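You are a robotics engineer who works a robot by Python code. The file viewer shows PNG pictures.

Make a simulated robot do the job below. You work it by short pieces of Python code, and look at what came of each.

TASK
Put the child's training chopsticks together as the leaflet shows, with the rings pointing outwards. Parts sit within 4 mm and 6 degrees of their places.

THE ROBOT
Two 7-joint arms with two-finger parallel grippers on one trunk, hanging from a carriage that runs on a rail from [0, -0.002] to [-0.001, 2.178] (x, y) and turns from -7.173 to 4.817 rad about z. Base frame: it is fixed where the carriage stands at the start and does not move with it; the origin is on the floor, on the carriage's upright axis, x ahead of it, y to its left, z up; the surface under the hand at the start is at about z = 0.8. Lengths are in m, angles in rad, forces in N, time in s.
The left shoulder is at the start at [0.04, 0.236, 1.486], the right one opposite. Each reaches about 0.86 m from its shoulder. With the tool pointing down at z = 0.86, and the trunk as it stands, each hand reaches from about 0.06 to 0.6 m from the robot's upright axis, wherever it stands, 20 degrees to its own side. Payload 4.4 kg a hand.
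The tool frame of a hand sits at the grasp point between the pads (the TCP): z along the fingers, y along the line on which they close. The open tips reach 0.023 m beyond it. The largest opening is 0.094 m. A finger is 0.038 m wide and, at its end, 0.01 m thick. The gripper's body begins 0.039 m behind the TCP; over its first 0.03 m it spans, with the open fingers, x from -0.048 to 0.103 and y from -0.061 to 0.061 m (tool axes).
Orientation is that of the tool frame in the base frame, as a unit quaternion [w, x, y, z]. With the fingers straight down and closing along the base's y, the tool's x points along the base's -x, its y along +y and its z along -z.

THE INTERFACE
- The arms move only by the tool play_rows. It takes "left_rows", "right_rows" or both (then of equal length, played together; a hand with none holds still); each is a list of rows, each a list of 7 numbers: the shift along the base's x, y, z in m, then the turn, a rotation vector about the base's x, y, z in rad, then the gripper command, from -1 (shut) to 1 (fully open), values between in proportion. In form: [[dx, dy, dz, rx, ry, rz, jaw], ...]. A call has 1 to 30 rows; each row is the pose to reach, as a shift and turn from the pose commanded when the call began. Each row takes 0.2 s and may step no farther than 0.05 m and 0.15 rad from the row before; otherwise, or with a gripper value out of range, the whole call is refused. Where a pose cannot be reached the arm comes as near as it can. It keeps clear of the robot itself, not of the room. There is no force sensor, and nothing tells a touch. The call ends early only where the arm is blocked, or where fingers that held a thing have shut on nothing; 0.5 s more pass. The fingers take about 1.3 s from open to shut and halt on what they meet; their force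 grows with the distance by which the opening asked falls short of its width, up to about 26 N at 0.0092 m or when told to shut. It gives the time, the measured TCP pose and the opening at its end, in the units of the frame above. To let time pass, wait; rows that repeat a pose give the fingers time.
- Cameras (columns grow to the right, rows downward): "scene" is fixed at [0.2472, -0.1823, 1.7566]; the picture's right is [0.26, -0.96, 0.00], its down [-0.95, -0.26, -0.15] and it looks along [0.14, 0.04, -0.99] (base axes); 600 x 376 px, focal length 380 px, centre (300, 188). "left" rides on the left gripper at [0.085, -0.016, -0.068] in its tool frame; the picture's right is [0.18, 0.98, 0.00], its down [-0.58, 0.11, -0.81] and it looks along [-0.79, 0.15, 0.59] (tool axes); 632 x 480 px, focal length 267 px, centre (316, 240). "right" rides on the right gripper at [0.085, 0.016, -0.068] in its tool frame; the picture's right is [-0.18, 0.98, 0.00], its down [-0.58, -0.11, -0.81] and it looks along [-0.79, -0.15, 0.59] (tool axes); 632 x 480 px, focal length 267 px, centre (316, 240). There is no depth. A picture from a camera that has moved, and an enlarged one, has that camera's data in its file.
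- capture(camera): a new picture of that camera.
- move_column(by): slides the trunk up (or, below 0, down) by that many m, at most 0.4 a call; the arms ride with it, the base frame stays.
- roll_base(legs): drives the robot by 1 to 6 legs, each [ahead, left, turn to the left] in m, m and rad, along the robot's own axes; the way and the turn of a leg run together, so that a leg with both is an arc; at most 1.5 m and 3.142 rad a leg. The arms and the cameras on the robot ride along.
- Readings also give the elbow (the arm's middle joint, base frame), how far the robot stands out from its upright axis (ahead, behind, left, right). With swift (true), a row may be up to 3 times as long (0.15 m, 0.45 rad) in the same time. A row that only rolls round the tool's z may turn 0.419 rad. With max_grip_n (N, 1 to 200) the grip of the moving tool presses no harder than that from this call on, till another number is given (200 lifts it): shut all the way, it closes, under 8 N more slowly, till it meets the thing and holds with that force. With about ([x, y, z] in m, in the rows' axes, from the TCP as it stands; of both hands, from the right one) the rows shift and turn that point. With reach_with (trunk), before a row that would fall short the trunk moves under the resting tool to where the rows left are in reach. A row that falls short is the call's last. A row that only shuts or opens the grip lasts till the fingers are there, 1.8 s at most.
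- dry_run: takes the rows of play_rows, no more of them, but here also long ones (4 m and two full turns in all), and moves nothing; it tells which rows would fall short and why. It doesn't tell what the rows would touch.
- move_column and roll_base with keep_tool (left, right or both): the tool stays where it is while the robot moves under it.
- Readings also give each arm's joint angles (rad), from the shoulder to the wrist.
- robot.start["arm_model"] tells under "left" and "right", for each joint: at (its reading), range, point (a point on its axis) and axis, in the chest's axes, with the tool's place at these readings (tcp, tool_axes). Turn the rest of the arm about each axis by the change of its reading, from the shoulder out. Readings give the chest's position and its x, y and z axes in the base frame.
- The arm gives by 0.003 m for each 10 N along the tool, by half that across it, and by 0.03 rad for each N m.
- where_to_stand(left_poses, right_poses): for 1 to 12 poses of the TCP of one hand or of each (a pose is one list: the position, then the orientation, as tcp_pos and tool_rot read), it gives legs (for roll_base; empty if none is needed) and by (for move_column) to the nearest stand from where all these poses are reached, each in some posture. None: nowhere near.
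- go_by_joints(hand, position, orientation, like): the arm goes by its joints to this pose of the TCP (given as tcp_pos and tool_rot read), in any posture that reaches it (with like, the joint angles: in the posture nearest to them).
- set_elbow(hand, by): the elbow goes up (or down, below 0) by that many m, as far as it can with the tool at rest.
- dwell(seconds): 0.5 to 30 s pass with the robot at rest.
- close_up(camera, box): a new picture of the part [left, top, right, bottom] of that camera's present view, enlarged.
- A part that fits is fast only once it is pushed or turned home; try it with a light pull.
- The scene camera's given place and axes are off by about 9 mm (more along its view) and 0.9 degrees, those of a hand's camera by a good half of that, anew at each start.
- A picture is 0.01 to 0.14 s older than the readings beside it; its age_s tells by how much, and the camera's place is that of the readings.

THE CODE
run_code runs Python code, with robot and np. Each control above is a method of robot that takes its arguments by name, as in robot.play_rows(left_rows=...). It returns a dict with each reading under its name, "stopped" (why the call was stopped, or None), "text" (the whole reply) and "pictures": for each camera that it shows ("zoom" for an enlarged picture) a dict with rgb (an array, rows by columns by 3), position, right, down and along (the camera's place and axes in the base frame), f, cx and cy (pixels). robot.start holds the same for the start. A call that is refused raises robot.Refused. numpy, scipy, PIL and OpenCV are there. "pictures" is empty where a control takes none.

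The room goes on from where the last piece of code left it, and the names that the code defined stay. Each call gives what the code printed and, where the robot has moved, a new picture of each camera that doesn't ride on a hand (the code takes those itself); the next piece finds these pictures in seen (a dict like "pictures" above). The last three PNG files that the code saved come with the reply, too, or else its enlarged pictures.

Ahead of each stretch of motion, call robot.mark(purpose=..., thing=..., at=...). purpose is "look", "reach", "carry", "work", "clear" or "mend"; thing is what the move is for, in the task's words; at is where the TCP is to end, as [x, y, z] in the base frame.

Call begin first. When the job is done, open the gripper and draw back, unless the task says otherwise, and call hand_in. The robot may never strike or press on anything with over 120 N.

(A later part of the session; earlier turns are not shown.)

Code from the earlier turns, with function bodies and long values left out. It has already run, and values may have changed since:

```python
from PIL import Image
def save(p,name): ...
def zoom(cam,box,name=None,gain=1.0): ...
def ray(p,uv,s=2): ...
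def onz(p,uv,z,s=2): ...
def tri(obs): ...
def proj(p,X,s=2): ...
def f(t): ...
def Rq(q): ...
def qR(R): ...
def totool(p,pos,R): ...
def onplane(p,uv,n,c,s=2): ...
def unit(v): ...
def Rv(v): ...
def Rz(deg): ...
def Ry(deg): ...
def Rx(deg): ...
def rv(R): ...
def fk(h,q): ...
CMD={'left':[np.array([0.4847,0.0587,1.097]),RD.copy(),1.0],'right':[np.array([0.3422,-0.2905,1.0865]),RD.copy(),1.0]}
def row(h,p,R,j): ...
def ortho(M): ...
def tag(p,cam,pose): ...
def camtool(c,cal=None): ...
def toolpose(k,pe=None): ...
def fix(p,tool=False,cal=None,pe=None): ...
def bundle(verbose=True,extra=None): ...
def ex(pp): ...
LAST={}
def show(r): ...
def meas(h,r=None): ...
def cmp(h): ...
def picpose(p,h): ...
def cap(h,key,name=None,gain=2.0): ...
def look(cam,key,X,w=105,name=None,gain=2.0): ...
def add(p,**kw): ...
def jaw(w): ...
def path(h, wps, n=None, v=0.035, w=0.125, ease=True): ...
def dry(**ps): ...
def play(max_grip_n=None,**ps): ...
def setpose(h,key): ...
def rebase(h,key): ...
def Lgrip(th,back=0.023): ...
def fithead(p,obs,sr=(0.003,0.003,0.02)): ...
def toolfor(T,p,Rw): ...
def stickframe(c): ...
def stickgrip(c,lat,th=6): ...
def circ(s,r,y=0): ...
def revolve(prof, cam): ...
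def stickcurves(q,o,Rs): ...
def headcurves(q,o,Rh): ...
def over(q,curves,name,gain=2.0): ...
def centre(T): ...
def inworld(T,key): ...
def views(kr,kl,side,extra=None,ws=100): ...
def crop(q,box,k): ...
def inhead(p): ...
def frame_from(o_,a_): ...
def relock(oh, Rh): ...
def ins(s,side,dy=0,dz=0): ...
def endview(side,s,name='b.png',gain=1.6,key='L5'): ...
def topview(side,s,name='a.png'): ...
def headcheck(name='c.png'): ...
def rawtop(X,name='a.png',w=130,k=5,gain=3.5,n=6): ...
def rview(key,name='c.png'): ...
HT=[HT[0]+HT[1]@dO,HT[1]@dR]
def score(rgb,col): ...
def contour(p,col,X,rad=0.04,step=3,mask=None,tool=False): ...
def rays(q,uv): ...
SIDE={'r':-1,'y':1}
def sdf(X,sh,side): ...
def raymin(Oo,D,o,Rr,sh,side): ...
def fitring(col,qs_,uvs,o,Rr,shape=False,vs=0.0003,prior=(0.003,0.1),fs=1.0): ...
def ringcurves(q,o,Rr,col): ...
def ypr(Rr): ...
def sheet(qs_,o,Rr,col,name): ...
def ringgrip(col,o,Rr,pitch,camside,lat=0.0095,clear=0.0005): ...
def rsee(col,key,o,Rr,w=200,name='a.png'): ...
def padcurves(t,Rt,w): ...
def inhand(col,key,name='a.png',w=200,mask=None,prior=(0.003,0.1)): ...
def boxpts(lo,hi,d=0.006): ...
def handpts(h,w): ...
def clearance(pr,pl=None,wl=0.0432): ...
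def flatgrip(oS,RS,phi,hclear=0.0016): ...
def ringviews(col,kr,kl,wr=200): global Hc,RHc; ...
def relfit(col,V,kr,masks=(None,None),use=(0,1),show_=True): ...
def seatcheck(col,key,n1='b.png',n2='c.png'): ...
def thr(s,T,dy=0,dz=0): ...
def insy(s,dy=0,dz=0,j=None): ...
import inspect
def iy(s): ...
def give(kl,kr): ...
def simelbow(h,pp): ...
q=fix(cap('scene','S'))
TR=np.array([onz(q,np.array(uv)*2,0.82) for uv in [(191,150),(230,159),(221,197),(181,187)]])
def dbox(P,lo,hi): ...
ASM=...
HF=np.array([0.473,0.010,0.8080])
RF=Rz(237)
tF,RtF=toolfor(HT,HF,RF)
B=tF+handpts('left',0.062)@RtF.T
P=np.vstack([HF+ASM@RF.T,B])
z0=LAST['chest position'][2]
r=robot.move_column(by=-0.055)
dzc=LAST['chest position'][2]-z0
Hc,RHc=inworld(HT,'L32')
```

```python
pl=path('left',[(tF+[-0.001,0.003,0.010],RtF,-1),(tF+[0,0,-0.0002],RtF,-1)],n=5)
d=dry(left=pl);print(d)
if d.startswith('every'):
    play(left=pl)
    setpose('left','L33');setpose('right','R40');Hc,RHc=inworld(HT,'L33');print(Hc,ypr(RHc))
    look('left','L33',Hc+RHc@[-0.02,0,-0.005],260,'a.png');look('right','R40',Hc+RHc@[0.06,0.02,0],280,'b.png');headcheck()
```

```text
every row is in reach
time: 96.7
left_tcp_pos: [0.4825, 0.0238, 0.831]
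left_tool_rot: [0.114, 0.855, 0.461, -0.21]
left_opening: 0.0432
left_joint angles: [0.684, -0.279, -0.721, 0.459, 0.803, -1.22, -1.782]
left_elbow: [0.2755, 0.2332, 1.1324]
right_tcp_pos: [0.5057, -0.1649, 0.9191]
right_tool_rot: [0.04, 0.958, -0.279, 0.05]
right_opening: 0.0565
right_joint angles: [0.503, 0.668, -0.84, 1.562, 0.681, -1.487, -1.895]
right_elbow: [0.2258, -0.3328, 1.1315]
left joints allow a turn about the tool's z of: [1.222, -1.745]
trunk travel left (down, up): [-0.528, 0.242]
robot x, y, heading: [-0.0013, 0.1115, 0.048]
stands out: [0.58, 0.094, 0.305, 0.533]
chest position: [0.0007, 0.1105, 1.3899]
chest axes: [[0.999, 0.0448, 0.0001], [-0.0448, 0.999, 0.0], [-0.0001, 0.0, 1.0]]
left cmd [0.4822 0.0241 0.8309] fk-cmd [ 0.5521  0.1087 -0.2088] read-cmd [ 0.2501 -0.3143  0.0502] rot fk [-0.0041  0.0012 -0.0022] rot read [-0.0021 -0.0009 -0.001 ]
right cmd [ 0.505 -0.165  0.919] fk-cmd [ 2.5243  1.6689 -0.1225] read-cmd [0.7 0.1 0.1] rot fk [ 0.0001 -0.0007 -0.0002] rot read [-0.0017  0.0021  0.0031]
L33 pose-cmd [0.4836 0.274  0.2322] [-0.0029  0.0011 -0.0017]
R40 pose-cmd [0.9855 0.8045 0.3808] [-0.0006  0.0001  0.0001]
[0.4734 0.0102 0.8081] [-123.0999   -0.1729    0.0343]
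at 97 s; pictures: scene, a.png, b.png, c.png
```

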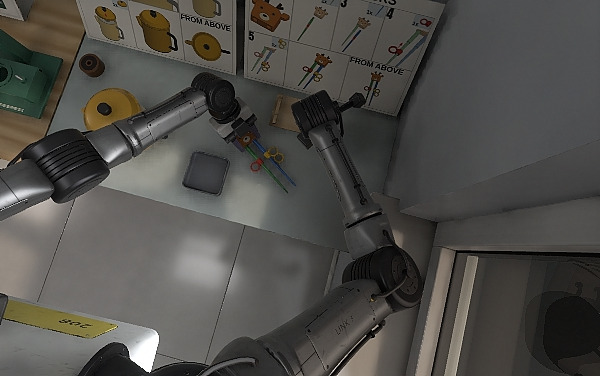

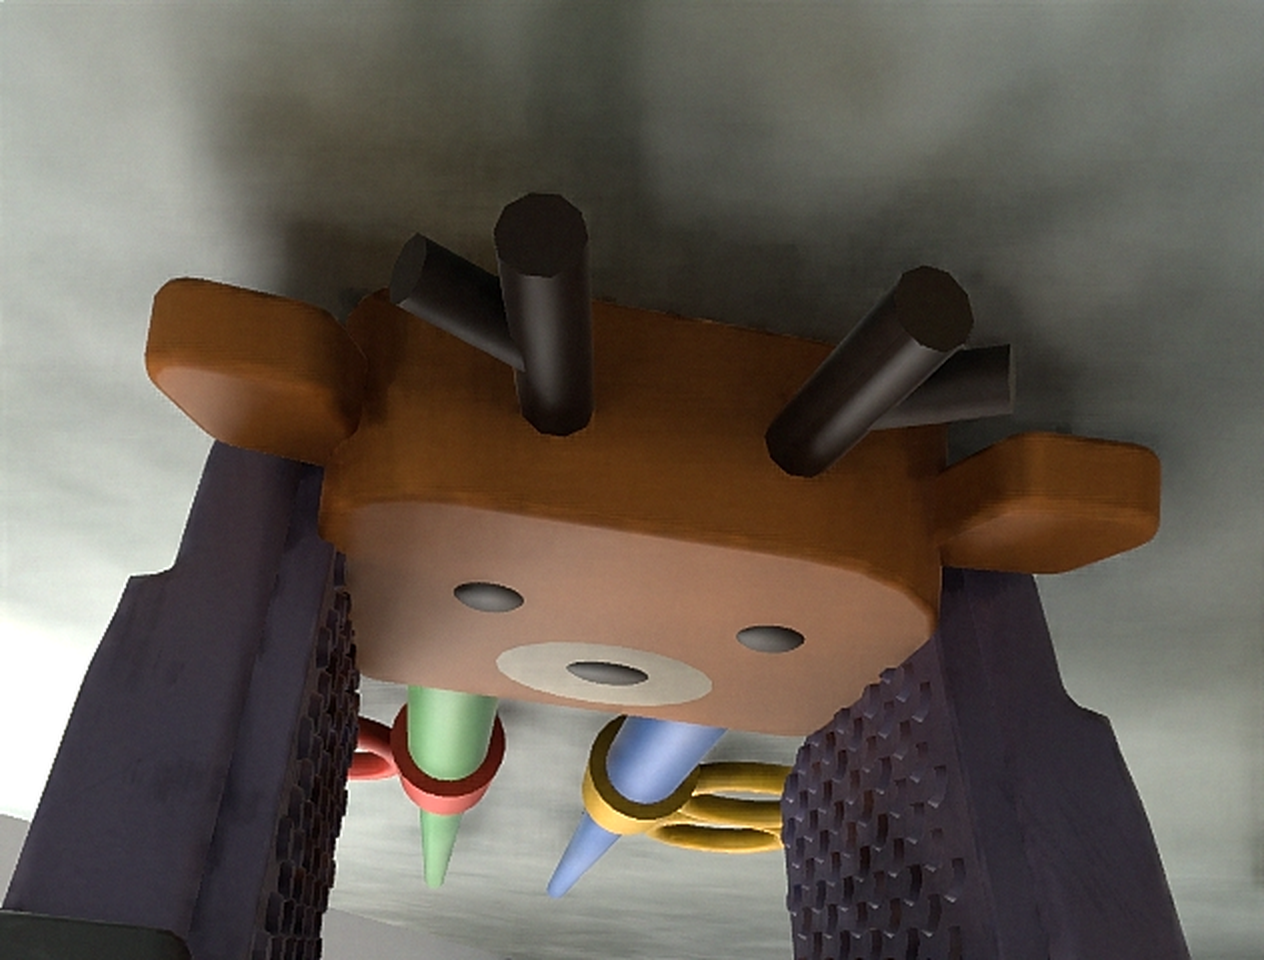

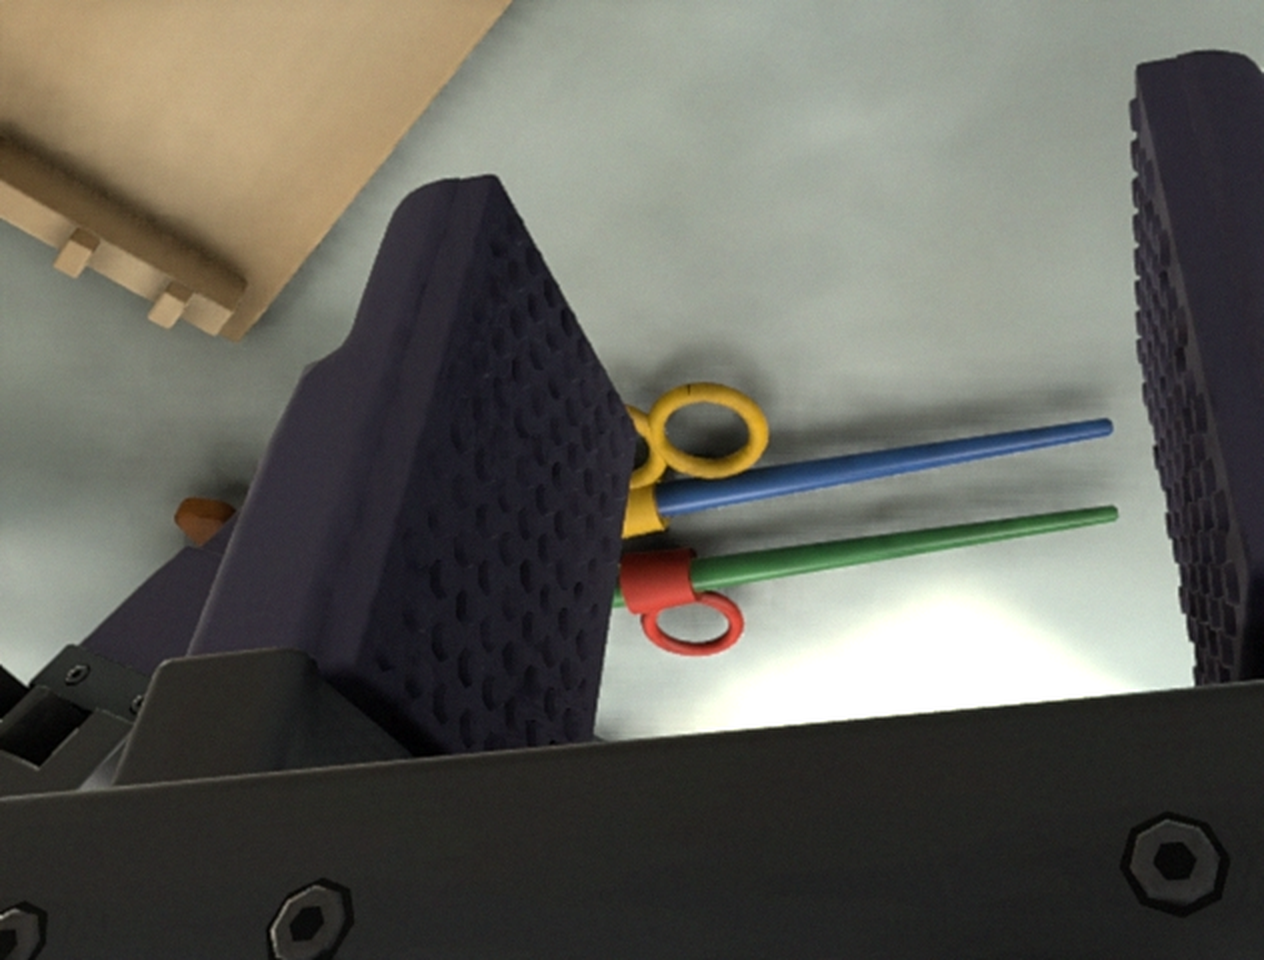

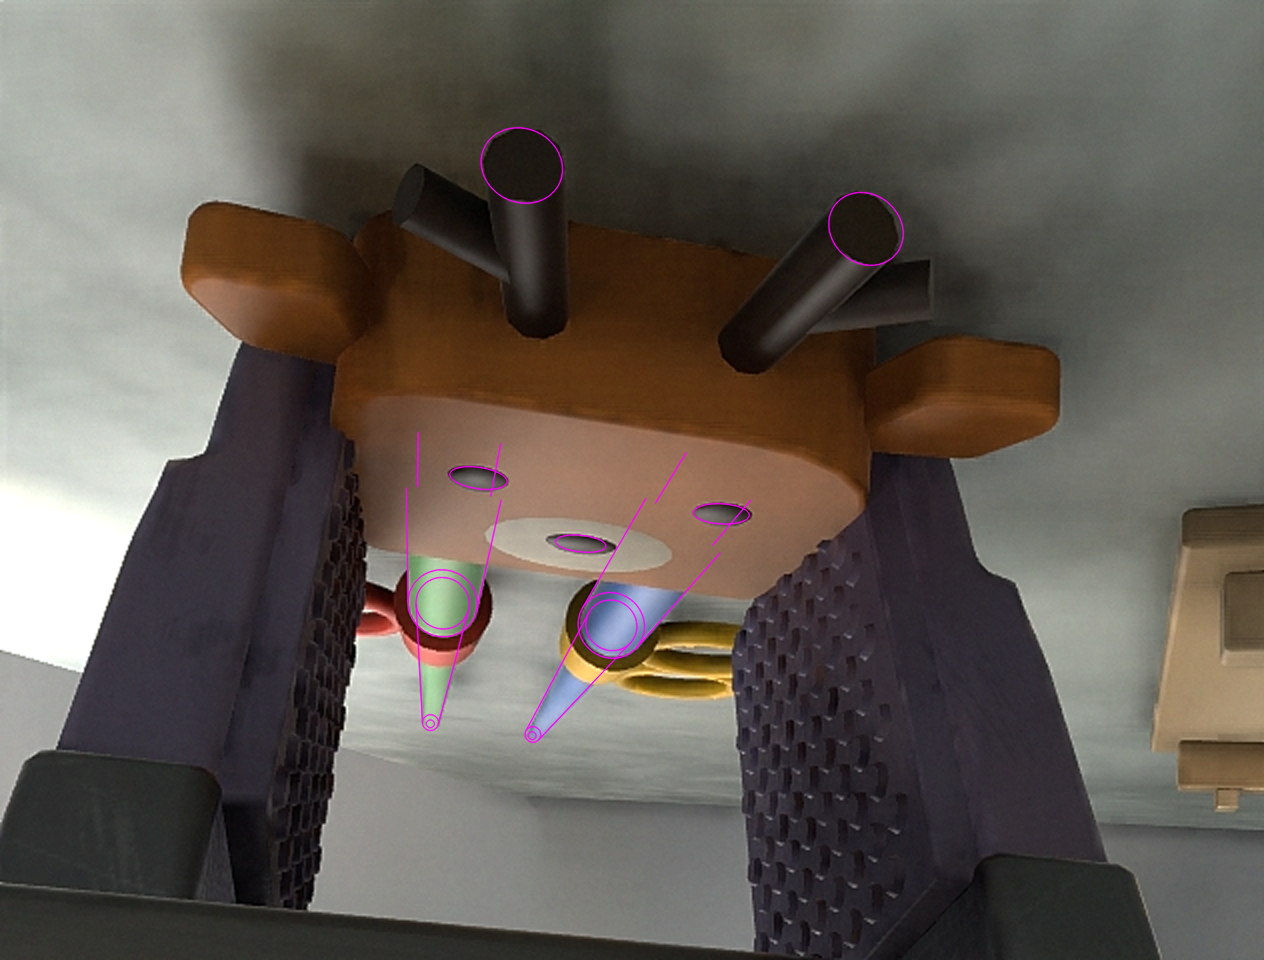

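```python
t0,Rl=CMD['left'][0].copy(),CMD['left'][1].copy();JL=jaw(0.060);endL=t0+[0.0,0.065,0.13]
robot.mark(purpose='clear',thing='training chopsticks',at=list(map(float,endL)))
play(left=[(t0,Rl,JL)])
if LAST['left_opening']>0.055:
    pl=path('left',[(t0+[0,0,0.028],Rl,JL),(endL,Rl,JL)],v=0.026)
    play(left=pl)
    setpose('left','L34');setpose('right','R41')
    zoom('scene',[195,115,335,203],'a.png',2.0)
    look('left','L34',Hc+RHc@[0.05,0,0],260,'b.png')
    X=Hc+RHc@[0.04,0,0];p2=look('scene','S',X,100);q=fix(p2)
    over(q,sum([ringcurves(q,Hc+RHc@[.048,SIDE[c]*.013,0],RHc,c)+stickcurves(q,Hc+RHc@[0,SIDE[c]*.013,0],RHc) for c in 'ry'],[]),'c.png')
```

```text
time: 97.6
left_tcp_pos: [0.4825, 0.0238, 0.831]
left_tool_rot: [0.114, 0.855, 0.461, -0.21]
left_opening: 0.0599
left_joint angles: [0.684, -0.279, -0.721, 0.457, 0.803, -1.218, -1.782]
left_elbow: [0.2755, 0.2332, 1.1324]
right_tcp_pos: [0.5056, -0.1649, 0.919]
right_tool_rot: [0.04, 0.958, -0.279, 0.05]
right_opening: 0.0565
right_joint angles: [0.503, 0.668, -0.84, 1.562, 0.682, -1.487, -1.895]
right_elbow: [0.2258, -0.3328, 1.1315]
left joints allow a turn about the tool's z of: [1.222, -1.745]
trunk travel left (down, up): [-0.528, 0.242]
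robot x, y, heading: [-0.0013, 0.1115, 0.048]
stands out: [0.58, 0.094, 0.305, 0.533]
chest position: [0.0006, 0.1105, 1.3899]
chest axes: [[0.999, 0.0448, 0.0], [-0.0448, 0.999, 0.0], [0.0, 0.0, 1.0]]
left cmd [0.4822 0.0241 0.8309] fk-cmd [ 0.352   0.4542 -0.8521] read-cmd [ 0.2501 -0.3143  0.0502] rot fk [-0.0035  0.0011 -0.0008] rot read [-0.0021 -0.0009 -0.001 ]
right cmd [ 0.505 -0.165  0.919] fk-cmd [ 2.277   1.7926 -0.1931] read-cmd [0.6 0.1 0. ] rot fk [ 0.0008  0.     -0.0003] rot read [-0.0017  0.0021  0.0031]
time: 99.5
left_tcp_pos: [0.4842, 0.089, 0.9612]
left_tool_rot: [0.115, 0.855, 0.461, -0.21]
left_opening: 0.0599
left_joint angles: [0.569, -0.01, -0.689, 1.253, 0.834, -1.676, -1.477]
left_elbow: [0.2556, 0.3314, 1.0869]
right_tcp_pos: [0.5055, -0.165, 0.9189]
right_tool_rot: [0.04, 0.958, -0.279, 0.05]
right_opening: 0.0565
right_joint angles: [0.503, 0.668, -0.84, 1.562, 0.682, -1.487, -1.895]
right_elbow: [0.2258, -0.3328, 1.1315]
left joints allow a turn about the tool's z of: [1.571, -1.92]
trunk travel left (down, up): [-0.528, 0.242]
robot x, y, heading: [-0.0013, 0.1115, 0.048]
stands out: [0.589, 0.094, 0.303, 0.533]
chest position: [0.0006, 0.1105, 1.3899]
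chest axes: [[0.999, 0.0447, 0.0], [-0.0447, 0.999, 0.0], [0.0, 0.0, 1.0]]
left cmd [0.4822 0.0891 0.9609] fk-cmd [ 1.9451  0.7171 -1.1395] read-cmd [ 1.9501 -0.1143  0.2502] rot fk [-0.0042  0.0013 -0.0007] rot read [-0.0038 -0.0018 -0.0006]
right cmd [ 0.505 -0.165  0.919] fk-cmd [ 2.2497  1.742  -0.1931] read-cmd [ 0.5  0.  -0.1] rot fk [ 0.0008  0.     -0.0004] rot read [-0.0017  0.0021  0.0031]
L34 pose-cmd [ 2.1506  0.315  -0.3885] [-0.0039  0.0009 -0.0006]
R41 pose-cmd [0.7233 0.7372 0.2323] [-0.0001  0.0005 -0.0001]
at 99 s; pictures: scene, a.png, b.png, c.png
```

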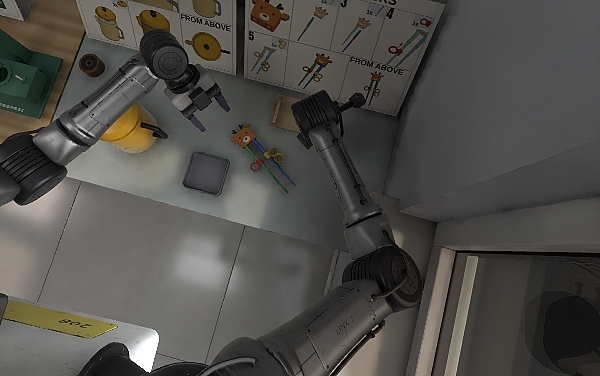

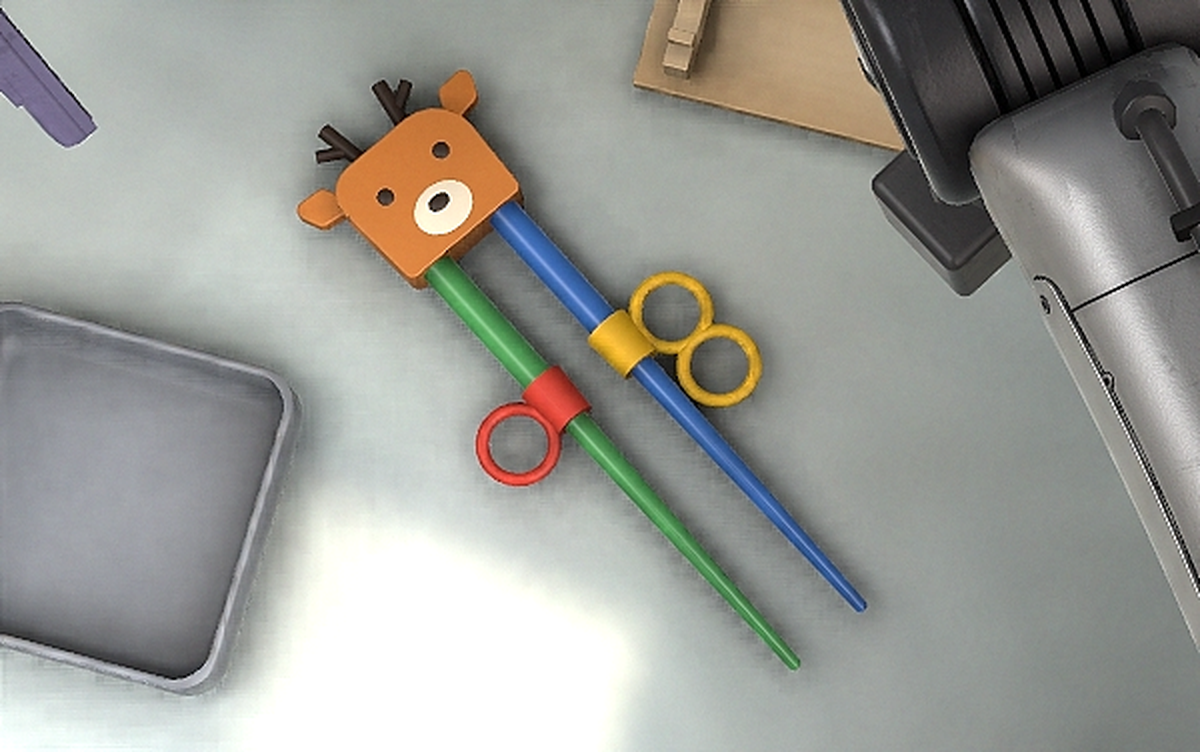

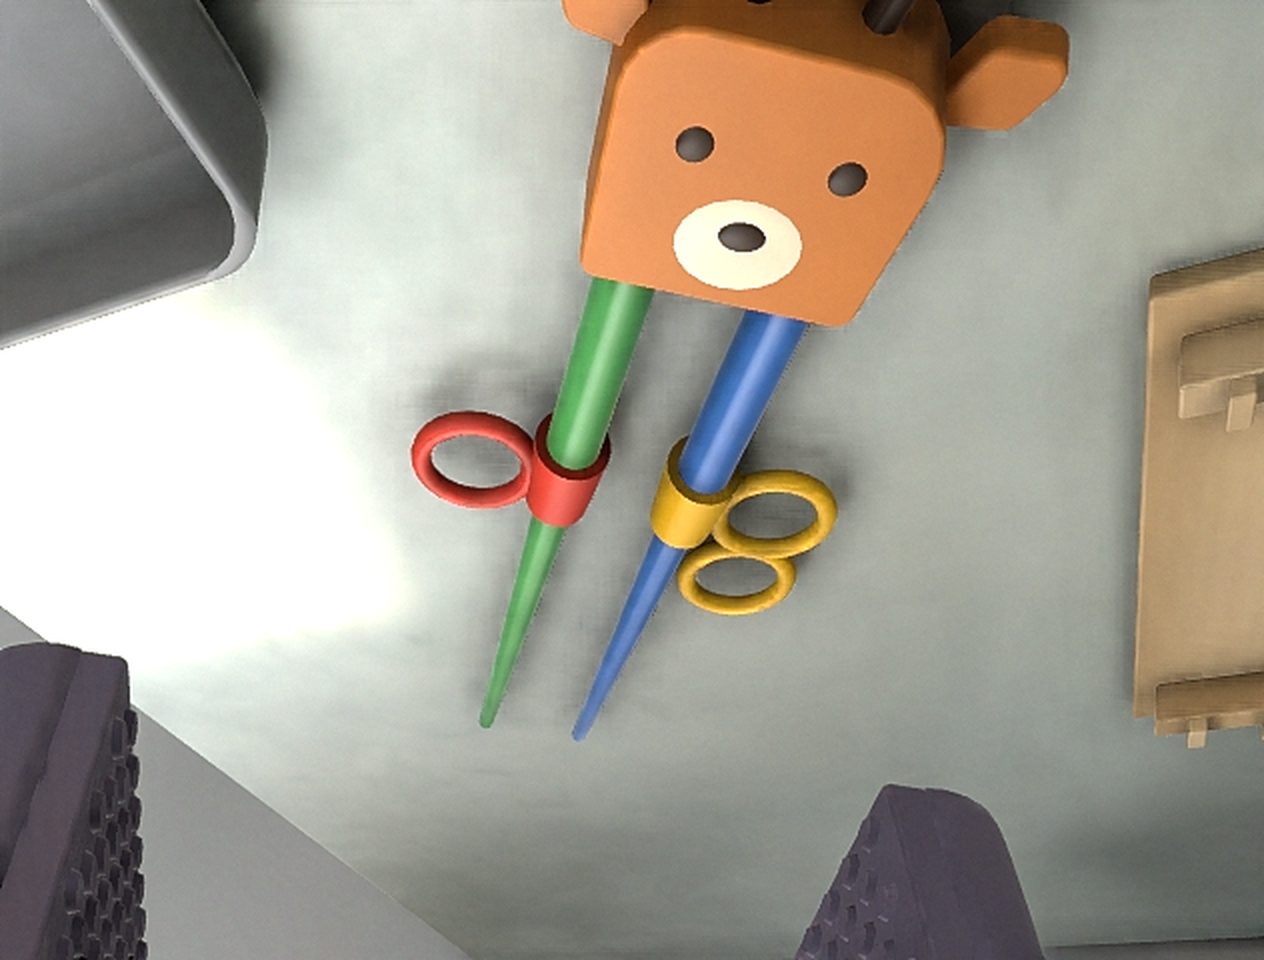

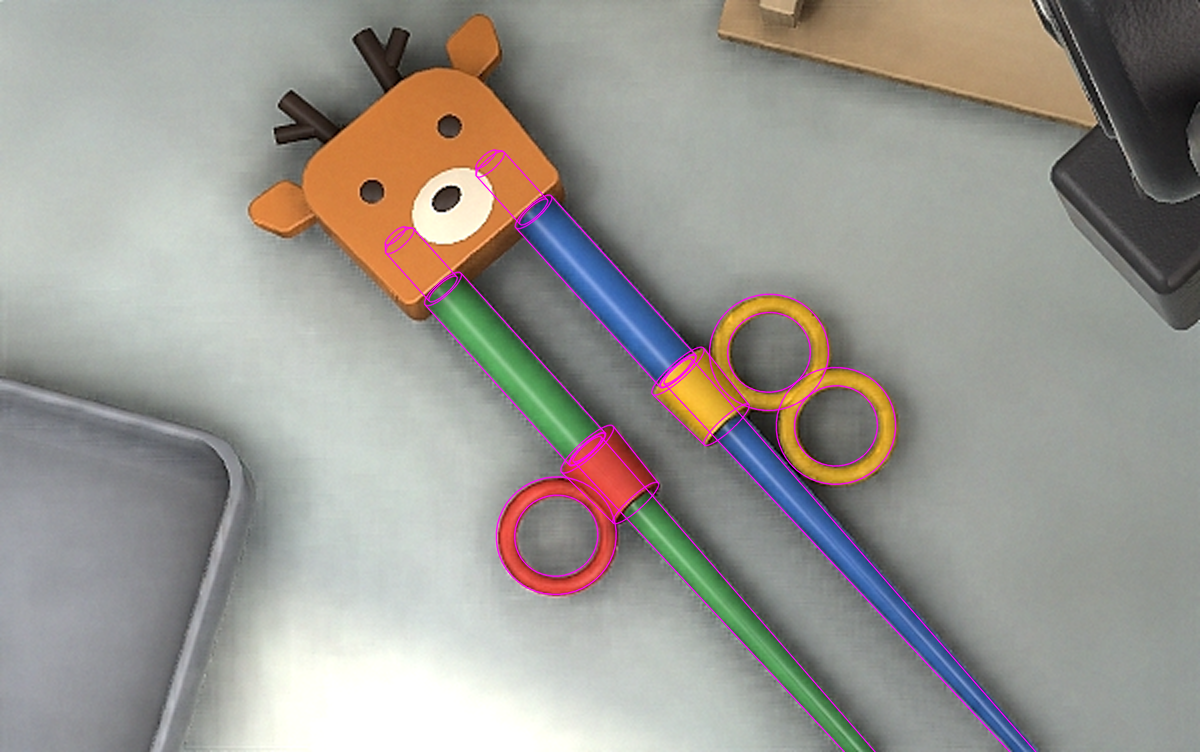

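```python
for c in 'ry':
    o=Hc+RHc@[.048,SIDE[c]*.013,0];X=o+RHc@[0.010 if c=='r' else 0.02,SIDE[c]*0.011,0];qs=[];uvs=[]
    try:
        for cam,key,w in(('left','L34',105),('scene','S',100)):
            p=look(cam,key,X,w);qs.append(fix(p));uvs.append(contour(p,c,X,0.02 if c=='r' else 0.033,3,None,False))
        o2,R2=fitring(c,qs,uvs,o,RHc,prior=(0.003,0.2));print(c,'offset mm',RHc.T@(o2-o)*1e3,'yaw pitch roll',ypr(RHc.T@R2))
    except Exception as e: print(c,repr(e))
p=look('left','L34',Hc+RHc@[0.045,0,0],170);q=fix(p)
over(q,sum([ringcurves(q,Hc+RHc@[.048,SIDE[c]*.013,0],RHc,c) for c in 'ry'],[]),'b.png')
a=robot.start['pictures']['scene']['rgb'];b=robot.capture(camera='scene')['pictures']['scene']['rgb']
Image.fromarray(np.clip(np.hstack([a,b])*1.6,0,255).astype(np.uint8)).save('a.png')
```

```text
median res mm 0.03491235962886743 view shifts [-0.0826  0.0053  0.1699 -0.042 ] moved [ 0.0691 -0.3376 -0.698 ] [-0.2241  1.1125  0.2604]
r offset mm [ 0.2429  0.2419 -0.6989] yaw pitch roll [ 0.2583  1.113  -0.2216]
median res mm 0.047836010136195414 view shifts [ 0.0312  0.0292  0.1818 -0.026 ] moved [ 0.2442 -0.5014 -0.8813] [-0.5114  1.2573  0.2952]
y offset mm [ 0.284   0.4778 -0.8825] yaw pitch roll [ 0.2896  1.2586 -0.5083]
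at 99 s; pictures: b.png, a.png
```

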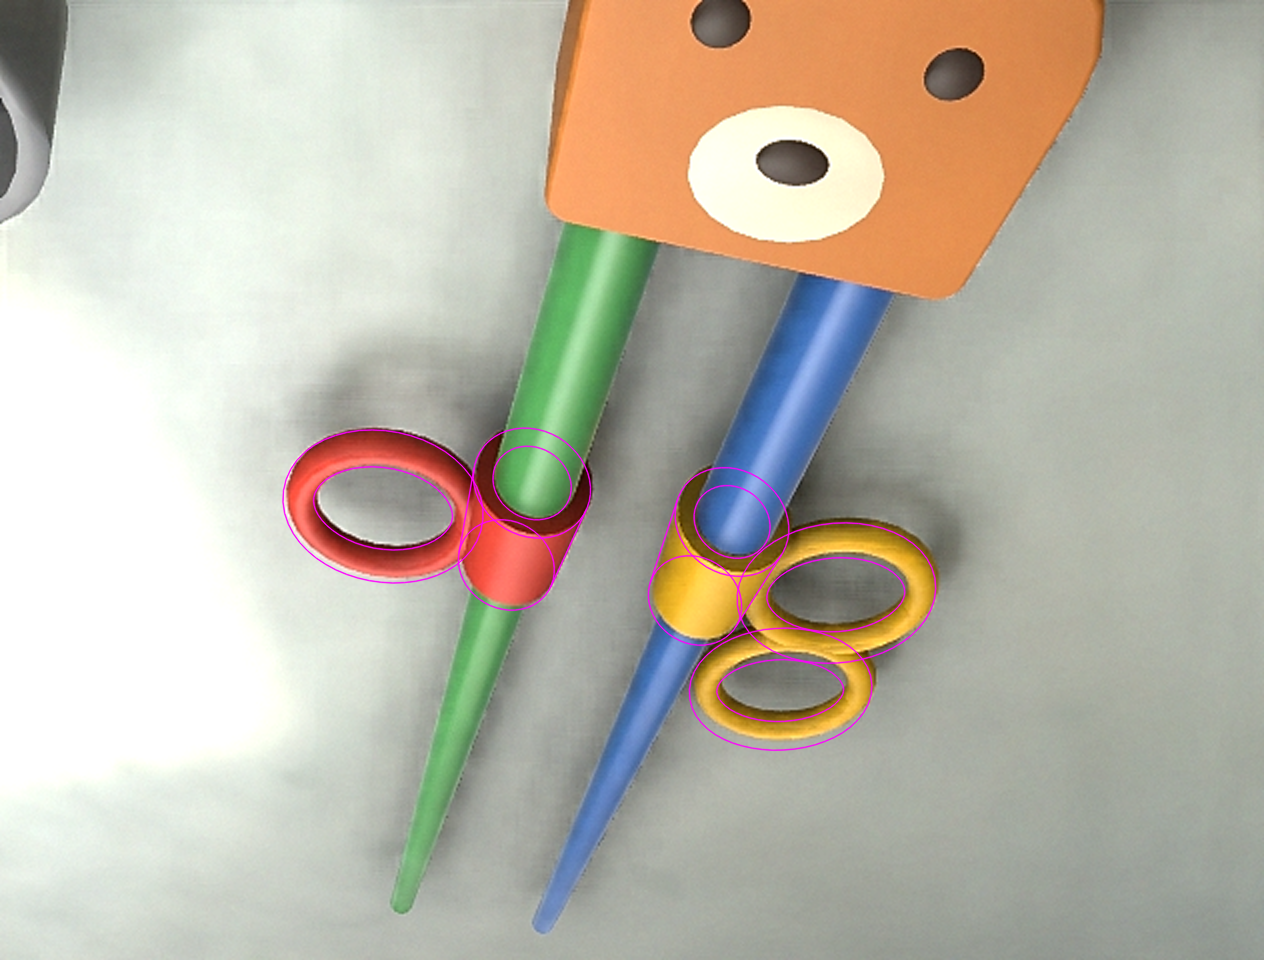

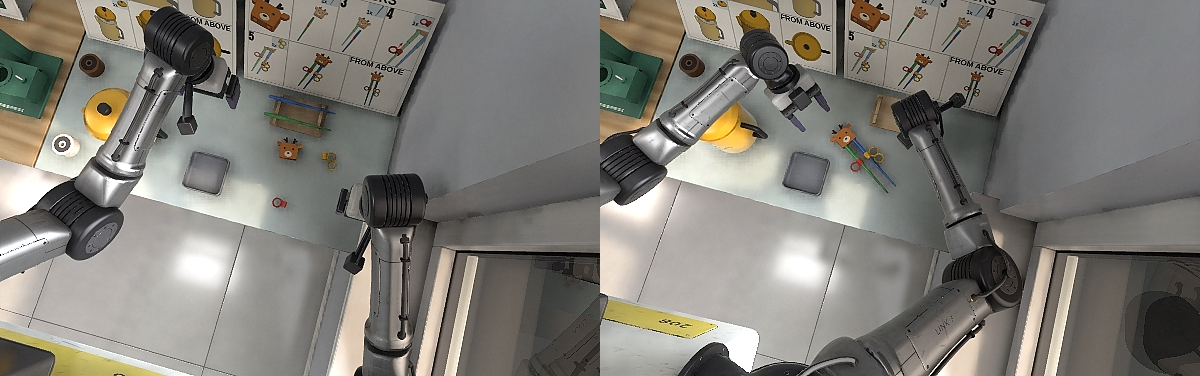

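Request:
hand_in()

```text
Handed in.
```

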